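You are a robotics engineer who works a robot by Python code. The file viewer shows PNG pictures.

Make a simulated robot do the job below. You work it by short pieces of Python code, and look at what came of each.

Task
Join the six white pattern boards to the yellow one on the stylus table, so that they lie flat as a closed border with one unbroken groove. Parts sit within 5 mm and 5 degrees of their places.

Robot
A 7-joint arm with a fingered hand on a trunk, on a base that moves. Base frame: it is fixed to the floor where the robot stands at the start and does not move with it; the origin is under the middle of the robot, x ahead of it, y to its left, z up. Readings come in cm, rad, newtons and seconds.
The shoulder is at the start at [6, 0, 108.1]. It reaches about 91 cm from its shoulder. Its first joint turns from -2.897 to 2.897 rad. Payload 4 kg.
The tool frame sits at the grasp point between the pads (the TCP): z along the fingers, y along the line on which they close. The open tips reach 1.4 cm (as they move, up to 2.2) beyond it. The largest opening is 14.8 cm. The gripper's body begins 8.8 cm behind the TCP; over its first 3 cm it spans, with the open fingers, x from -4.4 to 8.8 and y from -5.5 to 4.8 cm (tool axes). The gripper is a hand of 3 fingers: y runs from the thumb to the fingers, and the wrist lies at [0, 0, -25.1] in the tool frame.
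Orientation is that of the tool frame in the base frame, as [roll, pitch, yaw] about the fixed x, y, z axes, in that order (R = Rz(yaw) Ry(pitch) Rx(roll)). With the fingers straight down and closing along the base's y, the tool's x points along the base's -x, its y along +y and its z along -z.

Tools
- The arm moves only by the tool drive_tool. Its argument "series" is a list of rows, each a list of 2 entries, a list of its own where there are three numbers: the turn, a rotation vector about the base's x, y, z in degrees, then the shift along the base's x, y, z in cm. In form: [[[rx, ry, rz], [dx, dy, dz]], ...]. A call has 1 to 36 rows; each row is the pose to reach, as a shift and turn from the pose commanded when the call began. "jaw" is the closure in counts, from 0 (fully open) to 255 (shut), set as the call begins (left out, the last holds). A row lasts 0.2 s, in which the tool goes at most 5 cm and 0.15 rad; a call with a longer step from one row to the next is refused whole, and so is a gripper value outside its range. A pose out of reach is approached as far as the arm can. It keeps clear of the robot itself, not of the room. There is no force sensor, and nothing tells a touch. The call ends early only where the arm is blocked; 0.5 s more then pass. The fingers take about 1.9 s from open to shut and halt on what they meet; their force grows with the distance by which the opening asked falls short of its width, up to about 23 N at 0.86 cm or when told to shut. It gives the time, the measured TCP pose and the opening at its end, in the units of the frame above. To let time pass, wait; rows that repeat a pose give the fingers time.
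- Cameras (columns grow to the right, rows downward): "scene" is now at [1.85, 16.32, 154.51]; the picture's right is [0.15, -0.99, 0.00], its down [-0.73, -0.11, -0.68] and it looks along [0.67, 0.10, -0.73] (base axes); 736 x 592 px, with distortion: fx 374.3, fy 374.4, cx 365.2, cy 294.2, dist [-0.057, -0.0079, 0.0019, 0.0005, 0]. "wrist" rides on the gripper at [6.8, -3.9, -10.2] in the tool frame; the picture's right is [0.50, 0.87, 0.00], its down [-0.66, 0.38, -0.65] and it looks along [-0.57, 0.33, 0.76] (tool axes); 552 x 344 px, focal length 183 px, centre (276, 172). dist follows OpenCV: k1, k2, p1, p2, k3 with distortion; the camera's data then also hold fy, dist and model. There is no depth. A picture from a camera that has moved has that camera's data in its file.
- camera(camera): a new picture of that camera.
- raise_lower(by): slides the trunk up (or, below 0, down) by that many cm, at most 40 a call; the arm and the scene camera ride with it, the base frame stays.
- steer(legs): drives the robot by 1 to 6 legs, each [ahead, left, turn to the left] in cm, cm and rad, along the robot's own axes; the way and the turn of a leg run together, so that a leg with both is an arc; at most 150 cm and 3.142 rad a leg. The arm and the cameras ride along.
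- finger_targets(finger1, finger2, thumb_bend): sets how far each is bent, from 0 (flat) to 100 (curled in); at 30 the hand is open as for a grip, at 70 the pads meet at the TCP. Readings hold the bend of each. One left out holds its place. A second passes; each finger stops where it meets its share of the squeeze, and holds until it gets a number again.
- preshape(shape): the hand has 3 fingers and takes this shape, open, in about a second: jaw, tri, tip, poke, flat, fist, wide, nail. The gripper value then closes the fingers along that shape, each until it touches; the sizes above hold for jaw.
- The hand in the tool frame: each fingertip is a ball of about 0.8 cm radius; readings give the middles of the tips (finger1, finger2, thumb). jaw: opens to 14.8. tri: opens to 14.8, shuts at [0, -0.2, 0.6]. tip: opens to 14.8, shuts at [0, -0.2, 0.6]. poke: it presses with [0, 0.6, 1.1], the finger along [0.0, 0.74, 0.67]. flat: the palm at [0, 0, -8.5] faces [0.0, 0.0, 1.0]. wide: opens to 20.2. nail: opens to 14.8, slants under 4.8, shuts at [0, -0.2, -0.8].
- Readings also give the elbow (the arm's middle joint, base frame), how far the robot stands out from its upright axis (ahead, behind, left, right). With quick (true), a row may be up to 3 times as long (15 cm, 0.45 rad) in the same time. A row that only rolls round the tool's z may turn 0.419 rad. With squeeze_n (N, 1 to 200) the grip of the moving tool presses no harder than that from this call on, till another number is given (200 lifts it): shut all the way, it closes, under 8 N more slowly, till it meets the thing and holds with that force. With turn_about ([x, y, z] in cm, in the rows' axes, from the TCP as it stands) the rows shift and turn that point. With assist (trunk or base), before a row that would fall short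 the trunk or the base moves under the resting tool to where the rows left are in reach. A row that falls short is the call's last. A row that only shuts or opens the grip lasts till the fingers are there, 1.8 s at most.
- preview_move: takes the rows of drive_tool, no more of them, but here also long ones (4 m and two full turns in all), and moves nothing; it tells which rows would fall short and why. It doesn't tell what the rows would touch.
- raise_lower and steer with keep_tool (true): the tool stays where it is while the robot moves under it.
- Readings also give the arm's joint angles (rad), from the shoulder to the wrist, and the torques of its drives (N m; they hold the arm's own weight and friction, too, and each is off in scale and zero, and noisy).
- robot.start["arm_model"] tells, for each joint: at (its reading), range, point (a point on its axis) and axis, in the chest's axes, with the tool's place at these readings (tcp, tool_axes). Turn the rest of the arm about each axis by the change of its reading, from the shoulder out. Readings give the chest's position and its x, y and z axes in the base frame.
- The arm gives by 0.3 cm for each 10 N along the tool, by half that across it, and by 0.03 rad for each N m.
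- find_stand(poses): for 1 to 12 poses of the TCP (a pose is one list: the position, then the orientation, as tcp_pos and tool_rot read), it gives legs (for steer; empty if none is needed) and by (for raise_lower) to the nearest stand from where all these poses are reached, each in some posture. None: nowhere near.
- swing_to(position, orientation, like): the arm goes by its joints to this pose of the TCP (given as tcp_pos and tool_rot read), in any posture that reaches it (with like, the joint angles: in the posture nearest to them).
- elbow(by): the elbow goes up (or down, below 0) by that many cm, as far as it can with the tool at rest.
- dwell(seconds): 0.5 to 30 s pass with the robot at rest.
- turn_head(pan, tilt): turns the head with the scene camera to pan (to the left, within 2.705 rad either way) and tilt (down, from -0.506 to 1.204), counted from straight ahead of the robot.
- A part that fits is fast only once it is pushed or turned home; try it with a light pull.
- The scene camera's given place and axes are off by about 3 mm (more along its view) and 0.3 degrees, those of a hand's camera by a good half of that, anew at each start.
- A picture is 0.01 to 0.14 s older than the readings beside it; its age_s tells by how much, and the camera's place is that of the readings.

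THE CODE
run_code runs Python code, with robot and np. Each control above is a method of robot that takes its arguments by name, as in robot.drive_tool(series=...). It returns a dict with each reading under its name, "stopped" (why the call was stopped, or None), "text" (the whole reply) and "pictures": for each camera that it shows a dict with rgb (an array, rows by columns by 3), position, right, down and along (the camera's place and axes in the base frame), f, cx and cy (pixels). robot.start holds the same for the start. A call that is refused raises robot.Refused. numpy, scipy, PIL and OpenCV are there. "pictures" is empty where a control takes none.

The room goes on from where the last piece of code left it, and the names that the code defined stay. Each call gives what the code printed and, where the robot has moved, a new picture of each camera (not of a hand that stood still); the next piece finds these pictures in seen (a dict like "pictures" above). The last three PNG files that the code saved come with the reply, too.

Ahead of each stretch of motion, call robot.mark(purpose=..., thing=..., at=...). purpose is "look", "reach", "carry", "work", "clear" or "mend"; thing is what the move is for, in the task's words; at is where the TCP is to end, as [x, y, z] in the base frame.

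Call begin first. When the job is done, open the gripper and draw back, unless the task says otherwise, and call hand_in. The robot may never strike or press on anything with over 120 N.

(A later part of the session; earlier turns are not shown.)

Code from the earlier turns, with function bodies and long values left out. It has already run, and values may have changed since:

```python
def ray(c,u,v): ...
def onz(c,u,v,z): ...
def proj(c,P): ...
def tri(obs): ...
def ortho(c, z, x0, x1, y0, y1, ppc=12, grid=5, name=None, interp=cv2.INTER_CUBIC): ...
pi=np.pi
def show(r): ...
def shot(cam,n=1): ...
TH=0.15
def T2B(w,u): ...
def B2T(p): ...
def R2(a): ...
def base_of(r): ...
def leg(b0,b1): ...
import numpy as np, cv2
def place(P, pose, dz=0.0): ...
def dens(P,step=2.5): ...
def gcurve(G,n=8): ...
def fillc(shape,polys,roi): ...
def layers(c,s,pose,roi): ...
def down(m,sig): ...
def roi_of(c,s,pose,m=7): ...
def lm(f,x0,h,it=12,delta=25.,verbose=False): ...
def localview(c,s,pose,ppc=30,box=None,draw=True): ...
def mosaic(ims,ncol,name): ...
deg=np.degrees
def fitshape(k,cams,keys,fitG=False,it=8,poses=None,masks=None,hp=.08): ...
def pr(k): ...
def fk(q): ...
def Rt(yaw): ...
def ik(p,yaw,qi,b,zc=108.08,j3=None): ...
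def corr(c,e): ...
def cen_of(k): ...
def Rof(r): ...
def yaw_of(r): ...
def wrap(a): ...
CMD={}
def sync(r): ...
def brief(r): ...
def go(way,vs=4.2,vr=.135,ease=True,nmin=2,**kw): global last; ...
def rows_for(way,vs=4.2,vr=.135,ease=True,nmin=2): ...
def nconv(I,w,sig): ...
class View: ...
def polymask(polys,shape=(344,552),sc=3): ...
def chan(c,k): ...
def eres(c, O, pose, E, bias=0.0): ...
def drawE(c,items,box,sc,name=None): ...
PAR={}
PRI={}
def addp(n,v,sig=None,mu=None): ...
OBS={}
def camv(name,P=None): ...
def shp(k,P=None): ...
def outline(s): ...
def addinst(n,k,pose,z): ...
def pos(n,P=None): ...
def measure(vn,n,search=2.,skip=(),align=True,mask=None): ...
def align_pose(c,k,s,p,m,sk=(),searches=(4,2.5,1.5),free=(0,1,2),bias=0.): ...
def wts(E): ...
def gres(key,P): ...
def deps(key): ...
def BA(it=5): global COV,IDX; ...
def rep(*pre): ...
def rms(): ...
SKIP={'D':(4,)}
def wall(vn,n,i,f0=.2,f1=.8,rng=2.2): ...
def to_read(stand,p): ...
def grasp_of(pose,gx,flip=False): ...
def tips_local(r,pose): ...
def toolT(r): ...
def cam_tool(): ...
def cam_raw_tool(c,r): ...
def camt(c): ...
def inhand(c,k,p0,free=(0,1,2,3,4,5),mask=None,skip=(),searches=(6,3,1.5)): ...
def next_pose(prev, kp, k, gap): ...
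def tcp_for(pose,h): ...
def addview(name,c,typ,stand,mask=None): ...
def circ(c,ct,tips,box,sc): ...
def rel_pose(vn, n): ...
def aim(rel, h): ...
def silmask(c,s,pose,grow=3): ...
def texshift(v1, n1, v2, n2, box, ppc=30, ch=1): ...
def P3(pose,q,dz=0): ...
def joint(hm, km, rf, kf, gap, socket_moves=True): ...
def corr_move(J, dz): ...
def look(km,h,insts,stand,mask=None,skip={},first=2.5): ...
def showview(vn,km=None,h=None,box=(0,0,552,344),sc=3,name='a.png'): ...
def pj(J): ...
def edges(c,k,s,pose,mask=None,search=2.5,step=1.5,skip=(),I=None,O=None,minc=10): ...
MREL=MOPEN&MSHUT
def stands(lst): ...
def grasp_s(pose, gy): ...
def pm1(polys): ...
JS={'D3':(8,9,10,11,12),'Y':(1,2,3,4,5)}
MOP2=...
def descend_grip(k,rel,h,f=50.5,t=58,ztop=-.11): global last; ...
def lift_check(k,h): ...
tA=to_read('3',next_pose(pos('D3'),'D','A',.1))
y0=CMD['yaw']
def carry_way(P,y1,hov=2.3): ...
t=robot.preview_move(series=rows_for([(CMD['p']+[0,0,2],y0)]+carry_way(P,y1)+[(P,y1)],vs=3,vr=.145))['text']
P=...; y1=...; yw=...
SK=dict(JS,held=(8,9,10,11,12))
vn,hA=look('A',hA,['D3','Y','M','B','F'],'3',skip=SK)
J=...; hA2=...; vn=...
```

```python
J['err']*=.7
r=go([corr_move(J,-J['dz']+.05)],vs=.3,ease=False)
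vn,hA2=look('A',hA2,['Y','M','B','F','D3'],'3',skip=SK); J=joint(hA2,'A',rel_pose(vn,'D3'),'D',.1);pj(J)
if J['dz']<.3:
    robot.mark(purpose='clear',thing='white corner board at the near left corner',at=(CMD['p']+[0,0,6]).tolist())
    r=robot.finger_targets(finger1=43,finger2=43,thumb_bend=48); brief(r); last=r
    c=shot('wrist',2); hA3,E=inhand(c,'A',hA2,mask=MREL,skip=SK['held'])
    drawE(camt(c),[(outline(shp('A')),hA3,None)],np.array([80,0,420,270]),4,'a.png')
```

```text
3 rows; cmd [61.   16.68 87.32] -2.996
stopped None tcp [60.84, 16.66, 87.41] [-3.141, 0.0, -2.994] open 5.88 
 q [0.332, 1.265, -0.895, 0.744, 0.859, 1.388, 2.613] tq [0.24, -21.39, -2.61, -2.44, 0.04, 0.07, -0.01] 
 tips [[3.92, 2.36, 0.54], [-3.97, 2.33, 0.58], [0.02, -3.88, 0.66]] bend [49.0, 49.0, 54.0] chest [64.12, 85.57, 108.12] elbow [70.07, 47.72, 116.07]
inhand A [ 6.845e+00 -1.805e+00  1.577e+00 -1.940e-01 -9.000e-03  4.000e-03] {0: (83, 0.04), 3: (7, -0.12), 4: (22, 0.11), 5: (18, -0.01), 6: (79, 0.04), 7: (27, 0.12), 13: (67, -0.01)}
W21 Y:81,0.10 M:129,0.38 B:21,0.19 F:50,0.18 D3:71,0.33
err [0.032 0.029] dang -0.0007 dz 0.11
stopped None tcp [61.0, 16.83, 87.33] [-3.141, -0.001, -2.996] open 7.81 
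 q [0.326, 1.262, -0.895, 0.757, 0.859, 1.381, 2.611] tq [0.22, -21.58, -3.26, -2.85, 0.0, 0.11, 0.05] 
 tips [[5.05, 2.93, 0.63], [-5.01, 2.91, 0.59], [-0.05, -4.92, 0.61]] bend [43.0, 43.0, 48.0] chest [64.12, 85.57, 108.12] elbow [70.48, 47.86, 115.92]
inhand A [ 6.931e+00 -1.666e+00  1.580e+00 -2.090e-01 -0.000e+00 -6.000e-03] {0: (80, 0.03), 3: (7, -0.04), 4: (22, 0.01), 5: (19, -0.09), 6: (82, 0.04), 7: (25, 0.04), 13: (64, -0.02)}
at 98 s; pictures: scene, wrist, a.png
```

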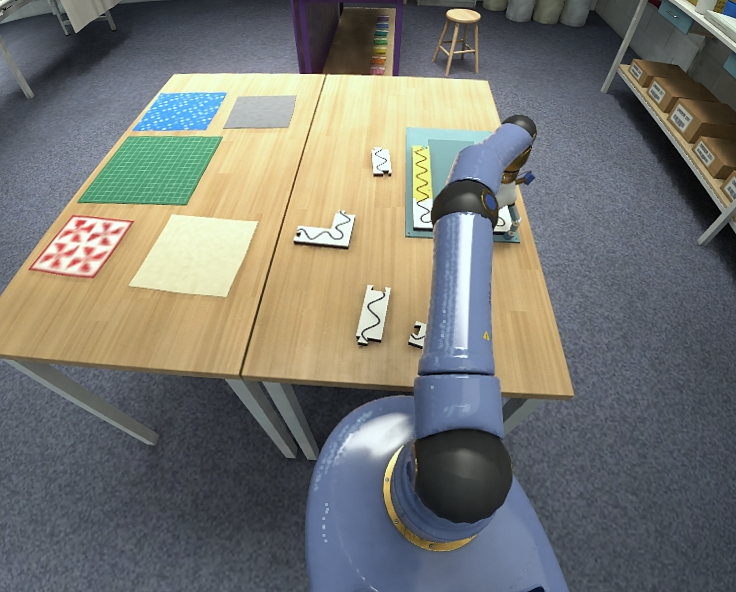

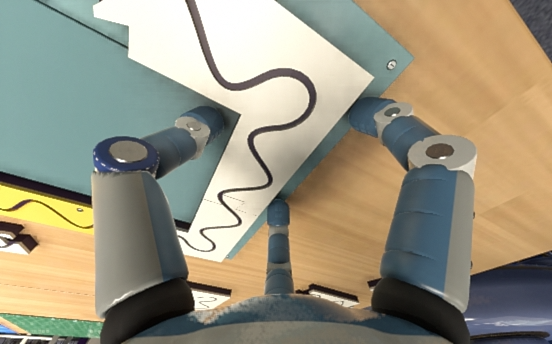

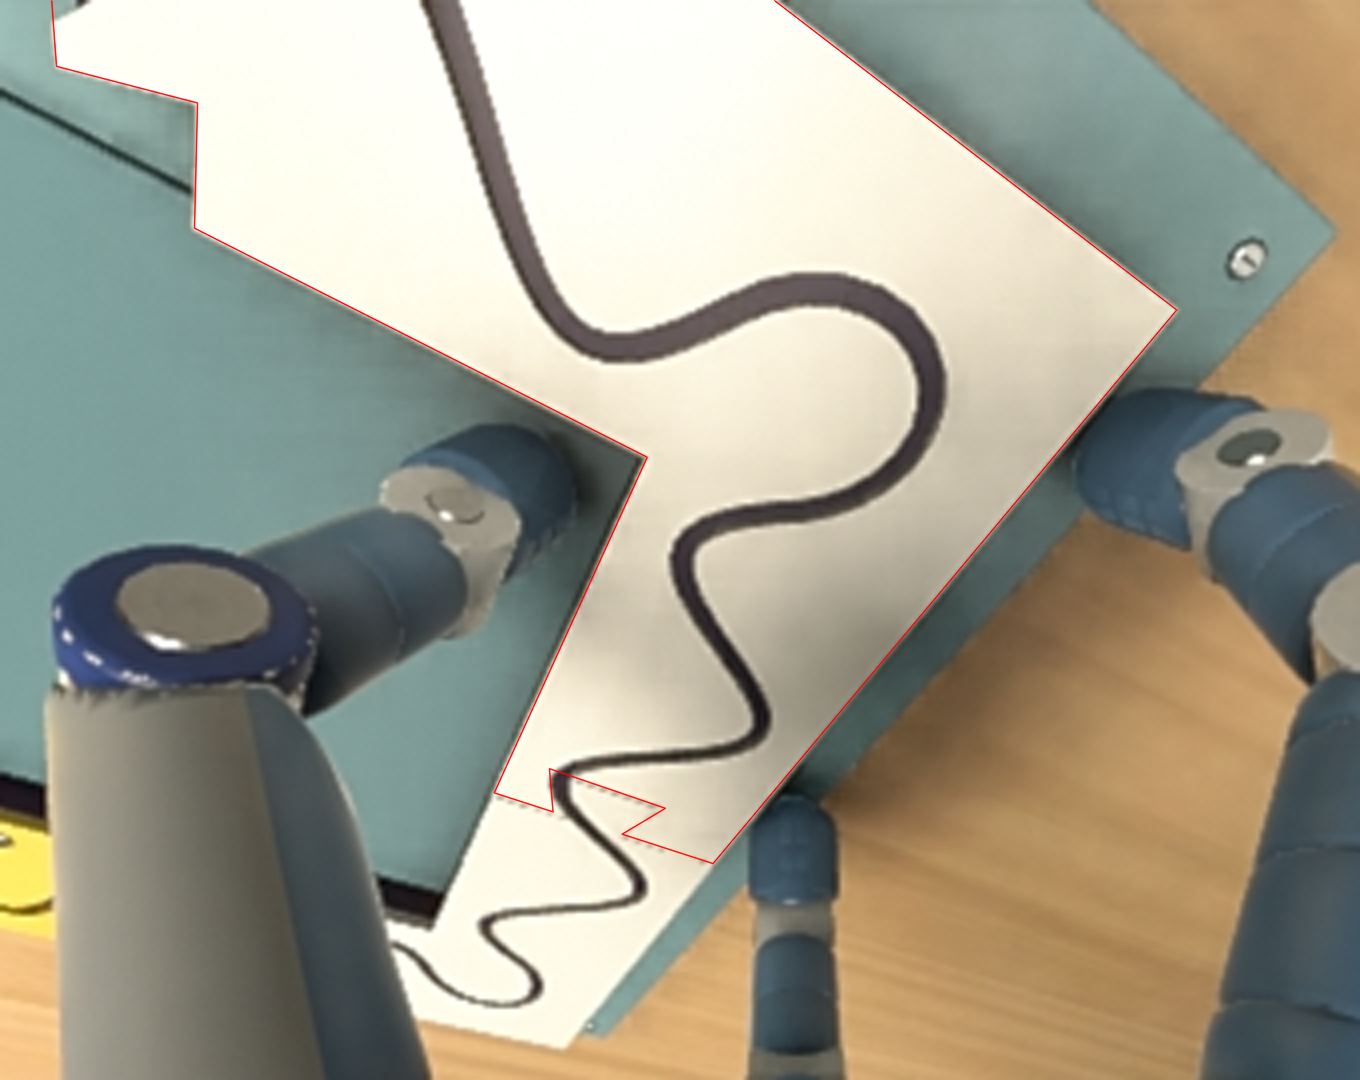

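```python
for v in('W20','W21'): OBS.pop((v,'D3'),None)
hB0=[-6.45,-1.72,0,0,0,0]
pB=to_read('3',pos('B')); P,yw=tcp_for(pB,hB0); y0=CMD['yaw']; y1=y0+wrap(yw-y0); print(P,y0,y1)
way=[(CMD['p']+[0,0,3],y0),(CMD['p']+[4,1,5.5],y0+.15),([P[0]-3,P[1]-.5,92.5],y1-.1),([*P[:2],90.5],y1)]
t=robot.preview_move(series=rows_for(way+[([*P[:2],86.6],y1)],vs=3.5))['text'];print(t)
robot.mark(purpose='reach',thing='white corner board for the far right corner',at=[*P[:2],86.6])
if 'every row' in t:
    r=go(way[:1],vs=1.5,ease=False)
    r=go(way[1:],vs=3.8,jaw=72,squeeze_n=13)
    SKIP['B']=(4,)
    vn,_=look(None,None,['B','E','C'],'3',mask=MOP2,first=3.5)
    rep('B.','p.B.'); showview(vn); rel=rel_pose(vn,'B'); print(rel.round(3))
    S9=shot('scene',4)
```

```text
[95.67029204 24.52143238 86.6236855 ] -2.995965663354433 -1.492935718879266
every row is in reach
fingertips at the last pose, as now bent (base frame): [[93.2, 19.4, 86.0], [92.4, 29.4, 86.0], [100.5, 25.0, 86.0]]
3 rows; cmd [61.   16.68 90.32] -2.996
stopped None tcp [60.88, 16.75, 90.27] [-3.141, -0.003, -2.996] open 7.8 
 q [0.335, 1.229, -0.902, 0.723, 0.841, 1.435, 2.627] tq [0.64, -20.96, -2.73, -2.84, 0.02, 0.11, 0.11] 
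 tips [[5.05, 2.93, 0.63], [-5.01, 2.91, 0.59], [-0.05, -4.92, 0.61]] bend [43.0, 43.0, 48.0] chest [64.12, 85.57, 108.12] elbow [69.98, 48.24, 117.32]
13 rows; cmd [95.67 24.52 90.5 ] -1.493
stopped None tcp [95.66, 24.6, 90.53] [3.14, 0.0, -1.497] open 10.39 
 q [-0.225, 1.121, -0.709, 0.85, 0.644, 1.342, 1.714] tq [0.35, -21.47, -2.2, -3.49, 0.16, -0.04, 0.05] 
 tips [[5.34, 3.0, 0.6], [-5.32, 3.04, 0.59], [-0.1, -6.02, 0.57]] bend [41.0, 41.0, 42.0] chest [64.08, 85.54, 107.97] elbow [86.75, 55.41, 120.12]
W22 B:337,0.11 E:43,0.39 C:76,0.15
B. L=11.059(0.017) Ls=13.737(0.021) tc=3.358(0.030) tn=0.447(0.064) tt=1.382(0.160) tl=1.600(0.261) sc=2.763(0.013) sn=2.334(0.045) st=3.162(0.036) sl=1.328(0.009)
p.B. 0=93.467(0.077) 1=30.791(0.081) 2=-1.491(0.002)
[-6.370e+00 -1.783e+00  7.000e-03 -4.030e+00  1.000e-03  3.000e-03]
at 102 s; pictures: scene, wrist, a.png
```

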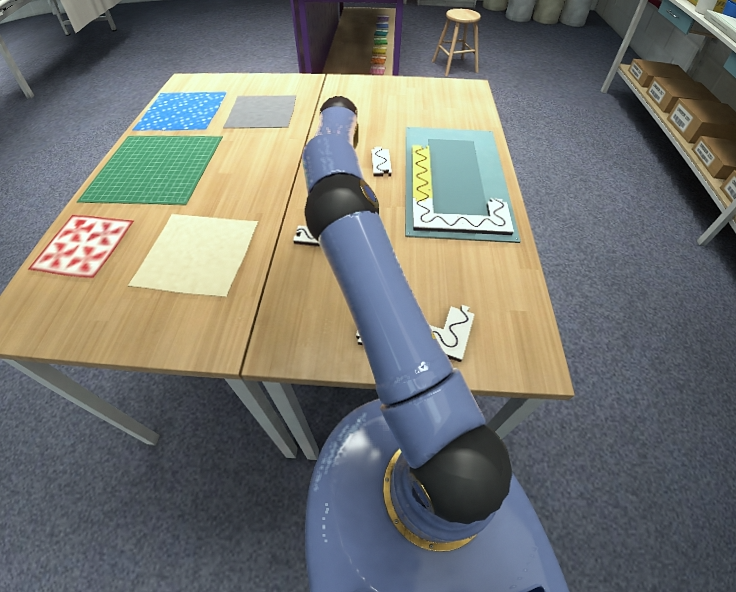

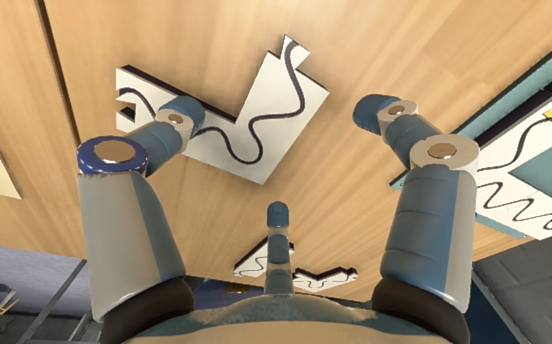

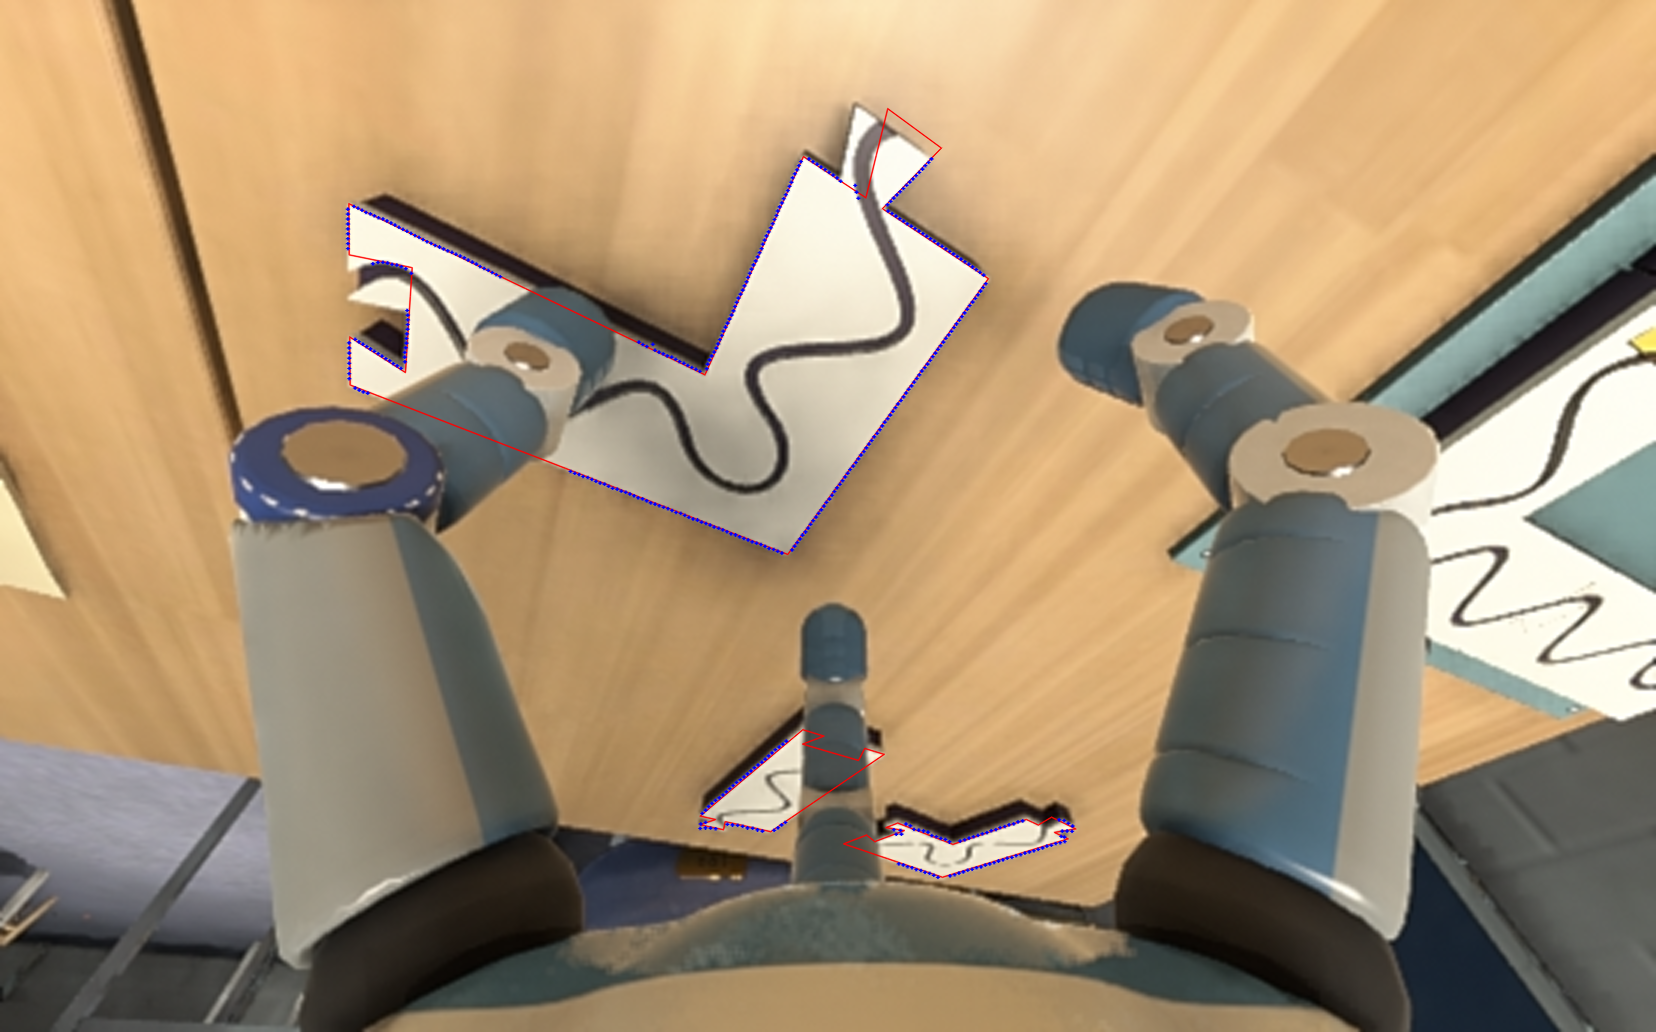

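```python
def setp(k,sig=.15,**kw):
    for q,v in kw.items(): PAR[k+'.'+q]=v; PRI[k+'.'+q]=(v,sig)
setp('B',tc=3.67,tn=1.1,tt=2.0,tl=1.32,sc=2.2,sn=1.25,st=2.15); setp('C',tc=2.22,tn=1.15,tt=2.0,tl=1.32)
SKIP['B']=();SKIP['C']=(4,)
for v,n in list(OBS):
    if n in 'BC' and len(n)==1: measure(v,n,1.5)
BA(3); rep('B.','C.','Y.','E.','F.')
mosaic([localview(camv('W22'),shp('B'),pos('B'),36),localview(camv('W10'),shp('C'),pos('C'),36),localview(camv('S8'),shp('C'),pos('C'),36)],3,'b.png')
rel=rel_pose('W22','B'); print(rel.round(3))
hB=descend_grip('B',rel,[-6.42,-1.72,0],ztop=-.09)
```

```text
B. L=11.053(0.017) Ls=13.733(0.021) tc=3.682(0.010) tn=1.091(0.023) tt=1.862(0.021) tl=1.297(0.008) sc=2.169(0.014) sn=1.153(0.033) st=1.966(0.052) sl=1.325(0.009)
C. L=11.326(0.017) Ls=11.038(0.026) tc=2.291(0.051) tn=1.079(0.106) tt=2.035(0.106) tl=1.338(0.012) sc=3.198(0.025) sn=1.821(0.115) st=2.807(0.106) sl=1.323(0.026)
Y. L=24.902(0.029) tc=2.006(0.013) tn=2.102(0.047) tt=2.765(0.041) tl=1.327(0.012) sc=3.666(0.029) sn=1.213(0.125) st=2.120(0.129) sl=1.368(0.028)
E. L=13.206(0.026) tc=1.442(0.053) tn=0.703(0.244) tt=1.697(0.149) tl=1.360(0.039) sc=2.576(0.018) sn=2.604(0.069) st=3.621(0.075) sl=1.340(0.016)
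F. L=11.610(0.020) tc=3.182(0.015) tn=1.722(0.055) tt=2.662(0.050) tl=1.347(0.016) sc=1.631(0.011) sn=1.248(0.035) st=2.545(0.048) sl=1.328(0.007)
[-6.364e+00 -1.784e+00  7.000e-03 -4.028e+00  1.000e-03  3.000e-03]
5 rows; cmd [95.65 24.48 86.56] -1.486
stopped None tcp [95.69, 24.43, 86.58] [3.139, 0.0, -1.49] open 10.39 
 q [-0.223, 1.168, -0.684, 0.883, 0.654, 1.264, 1.691] tq [-0.28, -21.73, -2.5, -3.2, 0.13, -0.07, 0.0] 
 tips [[5.34, 3.0, 0.6], [-5.32, 3.04, 0.59], [-0.1, -6.02, 0.57]] bend [41.0, 41.0, 42.0] chest [64.09, 85.54, 107.97] elbow [87.06, 55.0, 118.43]
stopped None tcp [95.74, 24.43, 86.61] [3.139, 0.0, -1.49] open 5.98 
 q [-0.223, 1.168, -0.684, 0.883, 0.654, 1.264, 1.693] tq [0.15, -21.31, -2.55, -3.12, 0.08, -0.08, 0.0] 
 tips [[4.05, 2.66, 0.57], [-3.96, 2.49, 0.59], [0.01, -3.7, 0.71]] bend [48.0, 49.0, 55.0] chest [64.09, 85.54, 107.97] elbow [87.06, 55.0, 118.43]
inhand B [-6.411e+00 -1.973e+00  0.000e+00 -6.000e-03  2.000e-03  3.000e-03] {0: (44, -0.08), 1: (26, 0.07), 2: (17, 0.2), 3: (24, 0.24), 4: (19, 0.13), 5: (11, -0.01), 6: (41, -0.05), 7: (72, -0.1), 8: (18, -0.21), 9: (16, -0.05), 10: (13, 0.16), 11: (17, 0.16), 12: (10, 0.16), 13: (73, 0.0)}
at 105 s; pictures: scene, wrist, b.png, a.png
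```

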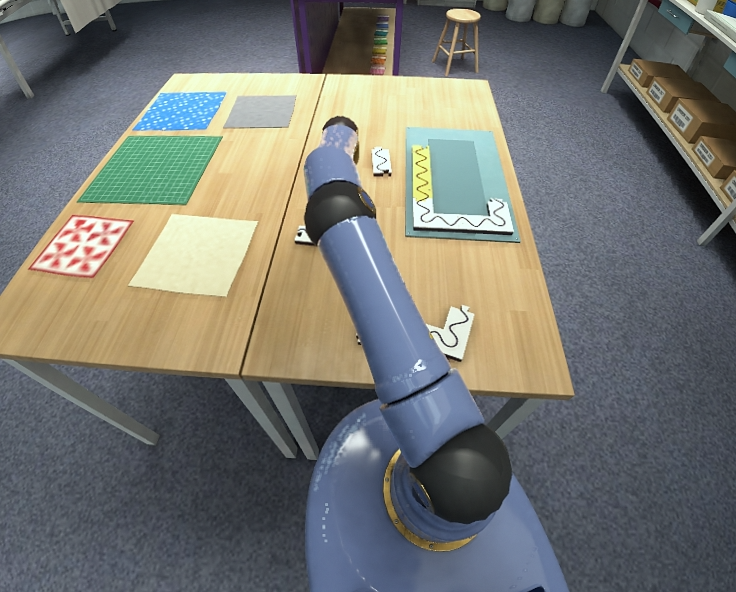

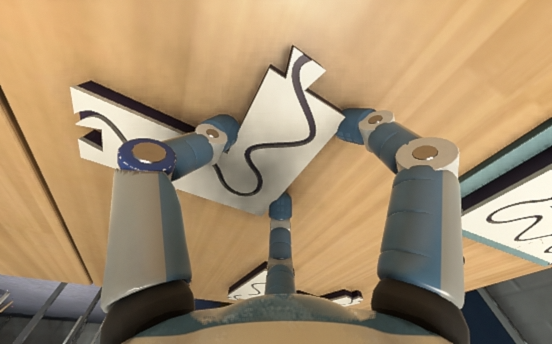

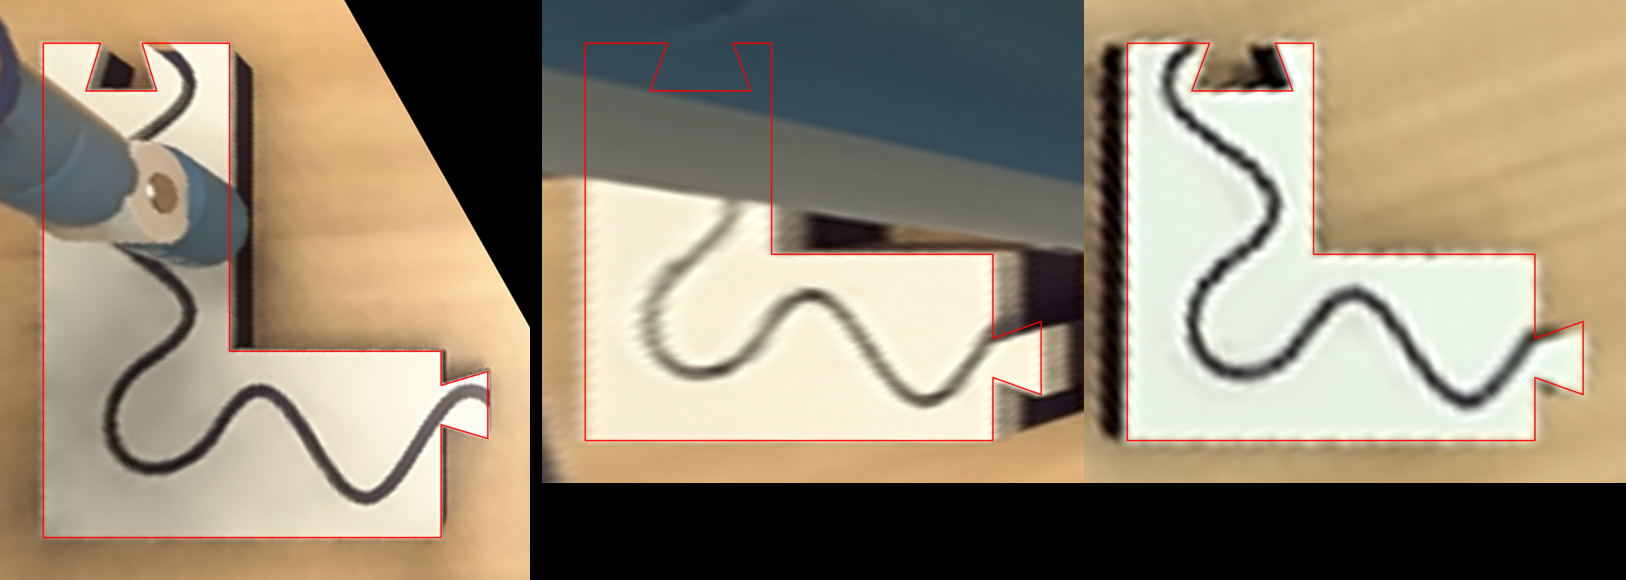

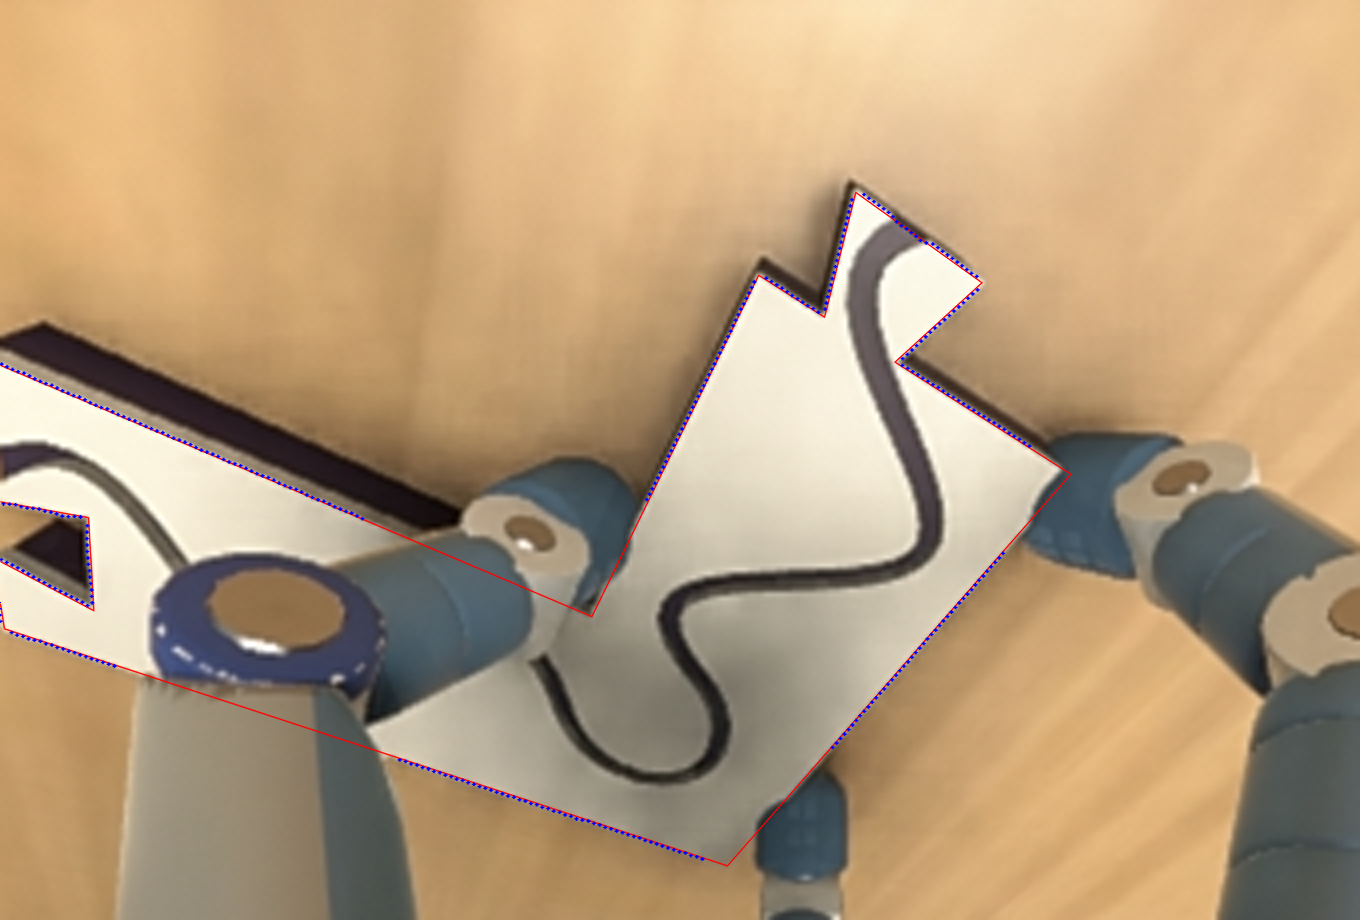

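```python
def prev_pose(nxt,kn,k,gap):
    # place of board k whose tab goes into nxt's socket
    z=next_pose([0,0,0,0],k,kn,gap); ph=nxt[2]-z[2]; return [*(np.array(nxt[:2])-R2(ph)@z[:2]),ph,nxt[3]]
tB=prev_pose(pos('Y'),'Y','B',.11); P,yw=tcp_for(tB,hB); print(P,B2T(P),yw)
robot.mark(purpose='carry',thing='white corner board to the yellow board\'s socket',at=P.tolist())
hB,ok=lift_check('B',hB)
if ok:
    b=base_of(last); d=CMD['p'][:2]-b[:2]; d/=np.linalg.norm(d)
    r=go([(np.r_[CMD['p'][:2]-5*d,92.5],CMD['yaw']+.6)],vs=2)
    L=stands([(65,85,-69),(36,86,-69),(12,44,-10),(24,-3,0)]); print(np.round(L,2))
    last=robot.steer(legs=L); brief(last); print(last['text'][-120:]); b=base_of(last); print(B2T(b),deg(b[2]-TH))
    c=shot('wrist',2); hB2,E=inhand(c,'B',hB)
```

```text
[ 83.08357624 -19.22311586  87.199731  ] [ 79.2779707  -31.42311546] 1.722184213388032
3 rows; cmd [95.65 24.48 88.56] -1.486
stopped None tcp [95.56, 24.36, 88.57] [3.137, -0.001, -1.49] open 5.98 
 q [-0.223, 1.14, -0.691, 0.871, 0.641, 1.3, 1.7] tq [0.83, -21.5, -2.78, -4.02, 0.03, 0.13, 0.07] 
 tips [[4.13, 2.5, 0.66], [-3.96, 2.49, 0.59], [-0.03, -3.84, 0.68]] bend [48.0, 49.0, 55.0] chest [64.1, 85.53, 107.96] elbow [86.93, 55.28, 119.31]
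inhand B [-6.403e+00 -1.951e+00  2.000e-03 -1.700e-02  3.000e-03 -2.000e-03] {0: (44, -0.13), 1: (26, 0.11), 2: (17, 0.26), 3: (24, 0.26), 4: (19, 0.11), 5: (11, -0.05), 6: (41, -0.05), 7: (73, -0.15), 8: (18, -0.13), 9: (15, -0.18), 10: (13, 0.17), 11: (17, 0.21), 12: (10, 0.02), 13: (58, 0.04)}
6 rows; cmd [93.36 28.92 92.5 ] -0.886
stopped None tcp [93.27, 29.18, 92.42] [-3.139, 0.0, -0.888] open 5.97 
 q [-0.304, 0.902, -0.649, 1.215, 0.538, 1.192, 1.052] tq [0.47, -19.53, -2.63, -3.77, 0.01, 0.03, 0.06] 
 tips [[4.13, 2.5, 0.66], [-3.96, 2.49, 0.59], [-0.03, -3.84, 0.68]] bend [48.0, 49.0, 55.0] chest [64.09, 85.53, 108.01] elbow [86.11, 59.5, 127.0]
[[-13.34  -6.82  -0.  ]
 [-11.33 -26.72   0.  ]
 [  8.57 -49.85   1.03]
 [ 16.07 -45.83   0.17]]
stopped None tcp [86.14, 6.2, 92.57] [-3.141, -0.001, 0.301] open 5.96 
 q [-0.304, 0.904, -0.649, 1.211, 0.538, 1.194, 1.054] tq [0.19, -19.78, -3.26, -3.94, -0.05, 0.0, 0.06] 
 tips [[4.13, 2.5, 0.66], [-3.96, 2.49, 0.59], [-0.03, -3.84, 0.68]] bend [49.0, 49.0, 55.0] chest [22.86, 0.09, 107.75] elbow [54.95, 11.09, 126.66]
908, 0.135, 0.0002], [-0.135, 0.9908, -0.0005], [-0.0003, 0.0005, 1.0]]
head pan, tilt: [-0.298, 0.948]
cut short: leg 3
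[22.61675627 -3.32716631] -0.8353943214839581
inhand B [-6.365e+00 -1.934e+00  1.000e-03 -1.800e-02  7.000e-03 -4.000e-03] {0: (44, -0.12), 1: (26, 0.36), 2: (18, 0.21), 3: (24, 0.04), 4: (19, 0.02), 5: (11, -0.06), 6: (41, 0.01), 7: (74, -0.06), 9: (4, 0.52), 10: (13, 0.05), 11: (17, 0.25), 12: (3, -0.08), 13: (56, 0.04)}
at 116 s; pictures: scene, wrist
```

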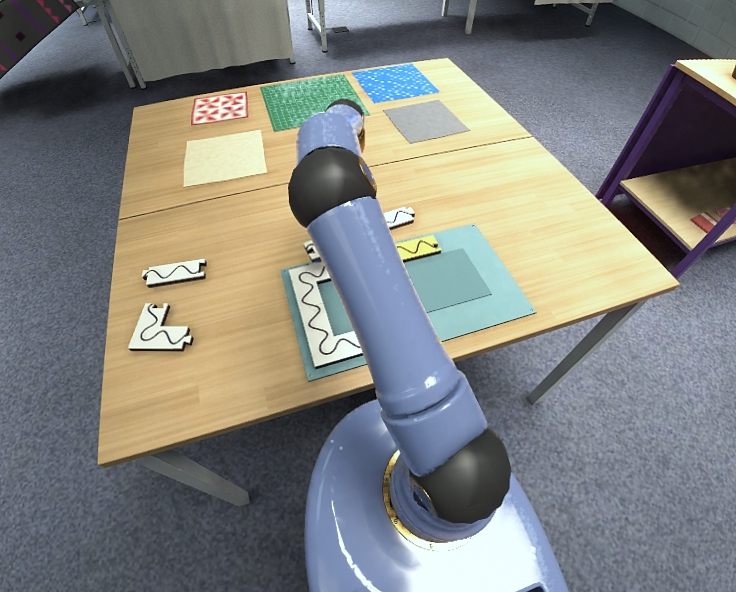

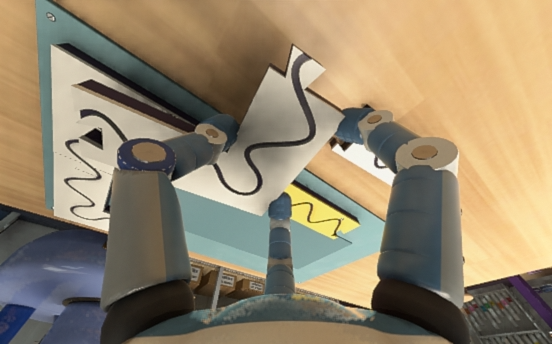

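```python
hB=hB2; sync(last)
addinst('A3','A',next_pose(pos('D3'),'D','A',.13),'z.Y'); addinst('D4','D',pos('D3'),'z.Y')
JS.update(A3=(8,9,10,11,12),D4=(1,2,3,4,5,8,9,10,11,12))
S10=shot('scene',4)
addview('S10',S10,'S','4',pm1([[(285,190),(295,130),(330,95),(370,110),(385,200),(420,290),(480,410),(520,450),(575,592),(300,592),(305,480),(370,400),(345,320),(300,265)]]))
for i in range(2):
    for n in ['C','E','F','Y','D4','A3','M']: measure('S10',n,2 if i==0 else 1.5,skip=JS.get(n,()))
    BA(2)
rep('s.4.')
tB=to_read('4',prev_pose(pos('Y'),'Y','B',.11)); P,yw=tcp_for(tB,hB); y0=CMD['yaw']; y1=y0+wrap(yw-y0)
way=carry_way(P,y1)[1:]
t=robot.preview_move(series=rows_for(way+[(P,y1)],vs=3))['text']; print(t)
if 'every row' in t:
    r=go(way,vs=3)
    SKB=dict(JS,Y=(1,2,3,4,5))
    vn,hB=look('B',hB,['Y','M'],'4',skip=SKB,first=4)
    J=joint(hB,'B',rel_pose(vn,'Y'),'Y',.11,False);pj(J); showview(vn,'B',hB)
```

```text
s.4. 0=-0.036(0.092) 1=0.049(0.099) 2=-0.000(0.001)
every row is in reach
fingertips at the last pose, as now bent (base frame): [[85.1, -14.9, 86.5], [86.3, -22.9, 86.5], [79.5, -19.9, 86.4]]
12 rows; cmd [ 83.17 -19.31  89.51] 1.721
stopped None tcp [83.26, -19.3, 89.35] [-3.141, 0.004, 1.721] open 5.97 
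 q [0.312, 0.89, -0.321, 1.21, 0.278, 1.082, -0.668] tq [-0.1, -20.36, -1.16, -4.47, 0.04, 0.03, 0.06] 
 tips [[4.03, 2.57, 0.6], [-3.91, 2.49, 0.62], [-0.03, -3.84, 0.68]] bend [49.0, 49.0, 55.0] chest [22.9, 0.07, 107.75] elbow [56.5, -4.85, 126.78]
inhand B [-6.375e+00 -1.907e+00 -0.000e+00 -3.800e-02  8.000e-03 -6.000e-03] {0: (21, -0.31), 1: (26, 0.4), 2: (18, 0.33), 3: (24, 0.3), 4: (19, 0.16), 5: (11, -0.27), 6: (41, -0.02), 7: (75, -0.05), 8: (18, -0.12), 9: (15, 0.08), 10: (13, 0.17), 11: (17, 0.33), 12: (10, 0.07), 13: (75, 0.03)}
W23 Y:170,0.10 M:97,0.21
err [-0.075 -0.142] dang -0.0025 dz 2.23
at 119 s; pictures: scene, wrist, a.png
```

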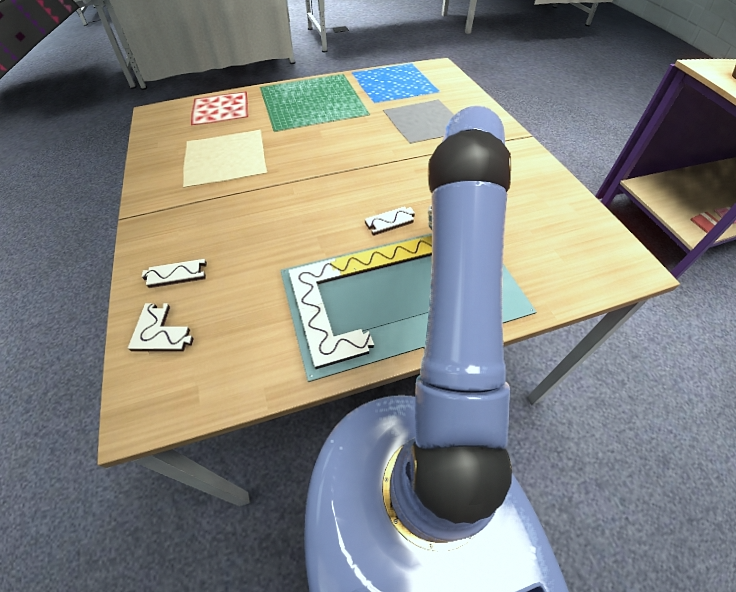

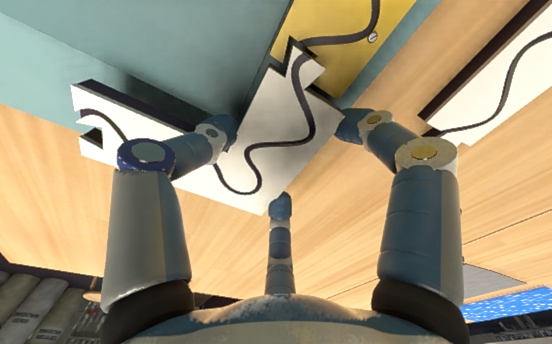

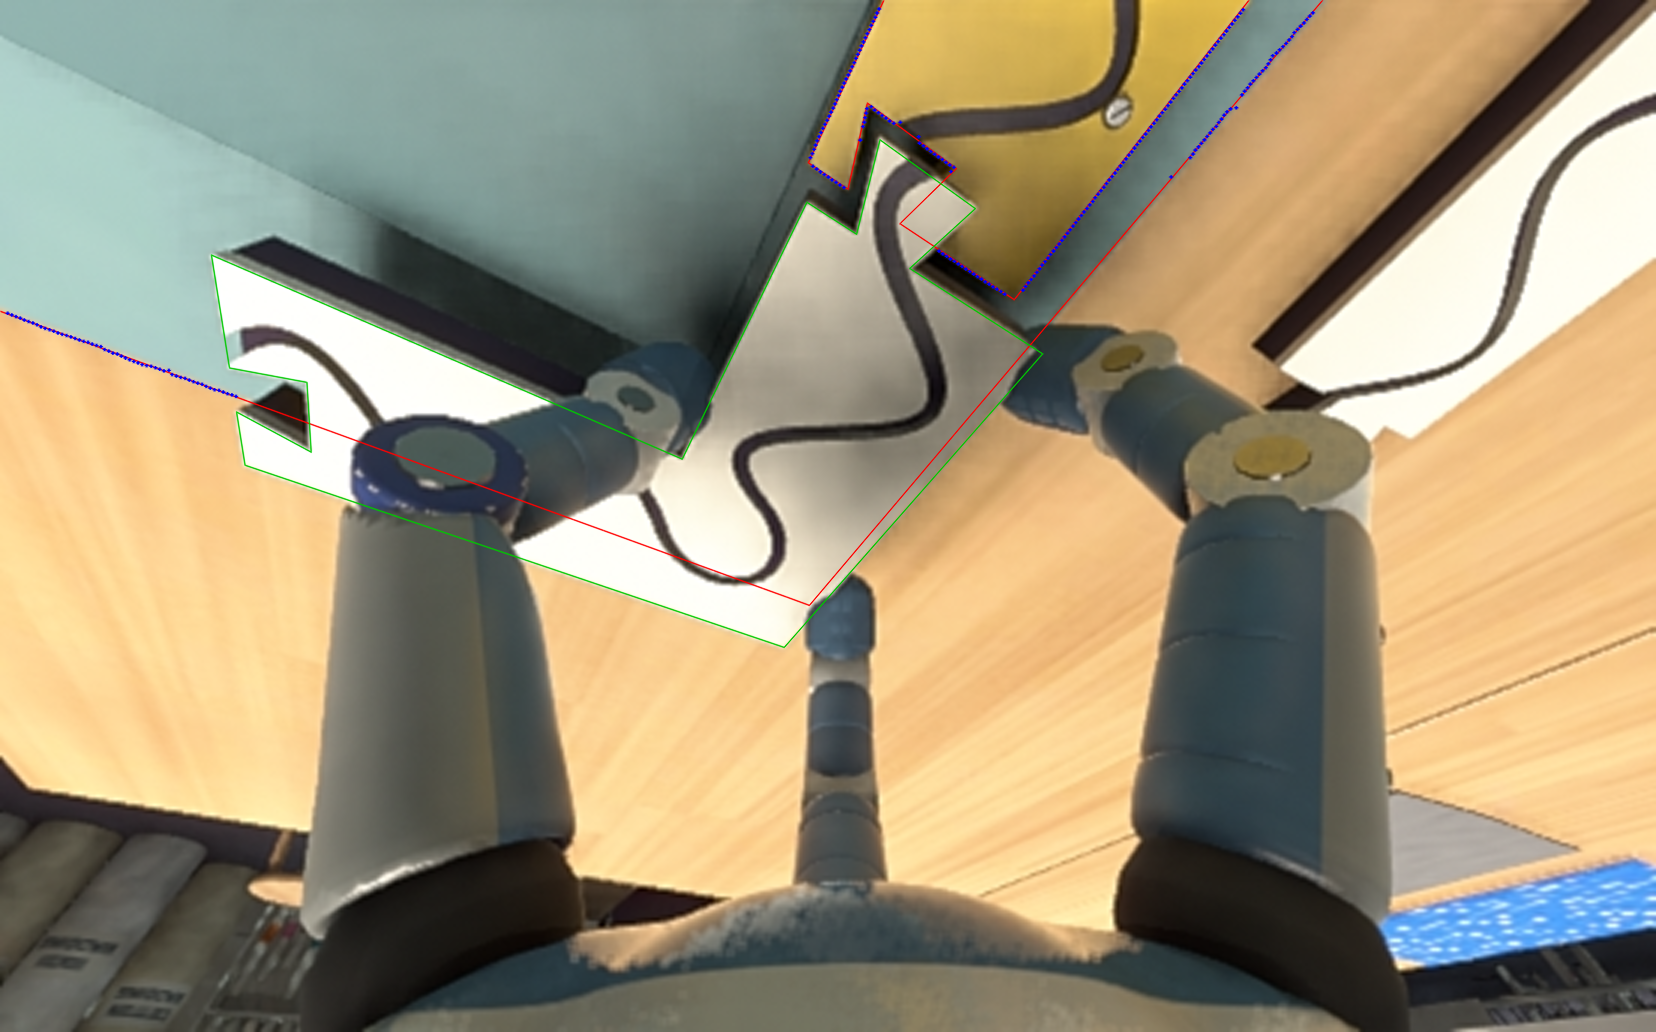

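```python
def enter(km,h,J,errfn,insts,stand,skip,tol=.06):
    r=go([corr_move(J,1.53-J['dz'])],vs=.3)
    for i in range(3):
        vn,h=look(km,h,insts,stand,skip=skip); J=errfn(vn,h); pj(J)
        if np.abs(J['err']).max()<tol and abs(J['dang'])<.009: break
        if i==2: return vn,h,J,False
        r=go([corr_move(J,min(0,1.42-J['dz']))],vs=.3)
    J['err']=J['err']*.6;J['dang']*=.6
    r=go([corr_move(J,.8-J['dz'])],vs=.3,ease=False)
    vn,h2=look(km,h,insts,stand,skip=skip); J=errfn(vn,h2); pj(J); print('shift in hand',(h2-h).round(3))
    return vn,h2,J,J['dz']<1.0
efB=lambda vn,h:joint(h,'B',rel_pose(vn,'Y'),'Y',.11,False)
vn,hB,J,ok=enter('B',hB,J,efB,['Y','M','F'],'4',SKB); print(ok)
showview(vn,'B',hB,(200,0,420,150),7)
```

```text
4 rows; cmd [ 83.03 -19.26  88.81] 1.724
stopped None tcp [83.18, -19.17, 88.77] [3.14, 0.004, 1.725] open 5.97 
 q [0.3, 0.895, -0.339, 1.23, 0.298, 1.061, -0.686] tq [0.57, -20.35, -1.02, -4.02, -0.04, 0.09, -0.03] 
 tips [[4.03, 2.57, 0.6], [-3.91, 2.49, 0.62], [-0.03, -3.84, 0.68]] bend [49.0, 49.0, 55.0] chest [22.88, 0.08, 107.78] elbow [56.69, -4.91, 126.53]
inhand B [-6.374e+00 -1.905e+00 -1.000e-03 -4.400e-02  9.000e-03 -6.000e-03] {0: (35, -0.24), 1: (26, 0.34), 2: (18, 0.29), 3: (24, 0.46), 4: (19, 0.16), 5: (11, -0.2), 6: (41, -0.04), 7: (75, -0.07), 8: (18, -0.17), 9: (15, 0.04), 10: (13, 0.18), 11: (17, 0.3), 12: (10, 0.08), 13: (75, 0.03)}
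W24 Y:126,0.11 M:93,0.18 F:174,0.07
err [0.071 0.024] dang 0.0022 dz 1.62
2 rows; cmd [ 83.05 -19.32  88.61] 1.722
stopped None tcp [83.06, -19.16, 88.49] [-3.141, 0.004, 1.727] open 5.97 
 q [0.302, 0.901, -0.339, 1.227, 0.3, 1.059, -0.688] tq [0.32, -20.36, -0.91, -4.31, 0.11, 0.05, 0.01] 
 tips [[4.03, 2.57, 0.6], [-3.91, 2.49, 0.62], [-0.03, -3.84, 0.68]] bend [49.0, 49.0, 55.0] chest [22.9, 0.07, 107.78] elbow [56.72, -4.84, 126.24]
inhand B [-6.368e+00 -1.914e+00 -1.000e-03 -3.900e-02  1.000e-02 -7.000e-03] {0: (34, -0.14), 1: (26, 0.24), 2: (18, 0.19), 3: (24, 0.4), 4: (19, 0.15), 5: (11, -0.23), 6: (41, -0.04), 7: (75, -0.05), 8: (18, -0.25), 9: (15, -0.01), 10: (13, 0.22), 11: (17, 0.27), 12: (10, 0.13), 13: (75, 0.02)}
W25 Y:129,0.11 M:98,0.20 F:171,0.05
err [-0.016  0.02 ] dang 0.0021 dz 1.41
3 rows; cmd [ 83.06 -19.32  88.  ] 1.72
stopped None tcp [83.06, -19.28, 87.88] [3.141, 0.002, 1.719] open 5.97 
 q [0.304, 0.909, -0.337, 1.229, 0.304, 1.051, -0.682] tq [0.4, -19.57, -1.02, -4.12, 0.12, -0.2, 0.04] 
 tips [[4.03, 2.57, 0.6], [-3.91, 2.49, 0.62], [-0.03, -3.84, 0.68]] bend [49.0, 49.0, 55.0] chest [22.88, 0.08, 107.78] elbow [56.7, -4.71, 125.95]
inhand B [-6.366e+00 -1.915e+00  2.000e-03 -5.400e-02  1.100e-02 -6.000e-03] {0: (23, -0.17), 1: (26, 0.0), 2: (18, 0.13), 3: (24, 0.55), 4: (19, 0.06), 5: (11, -0.16), 6: (41, -0.02), 7: (75, -0.03), 8: (18, -0.17), 9: (15, -0.02), 10: (13, 0.25), 11: (17, 0.26), 12: (10, 0.07), 13: (75, 0.04)}
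W26 Y:129,0.09 M:96,0.17 F:164,0.06
err [-0.008  0.003] dang -0.0031 dz 0.86
shift in hand [ 0.002 -0.001  0.002 -0.015  0.001  0.001]
True
at 121 s; pictures: scene, wrist, a.png
```

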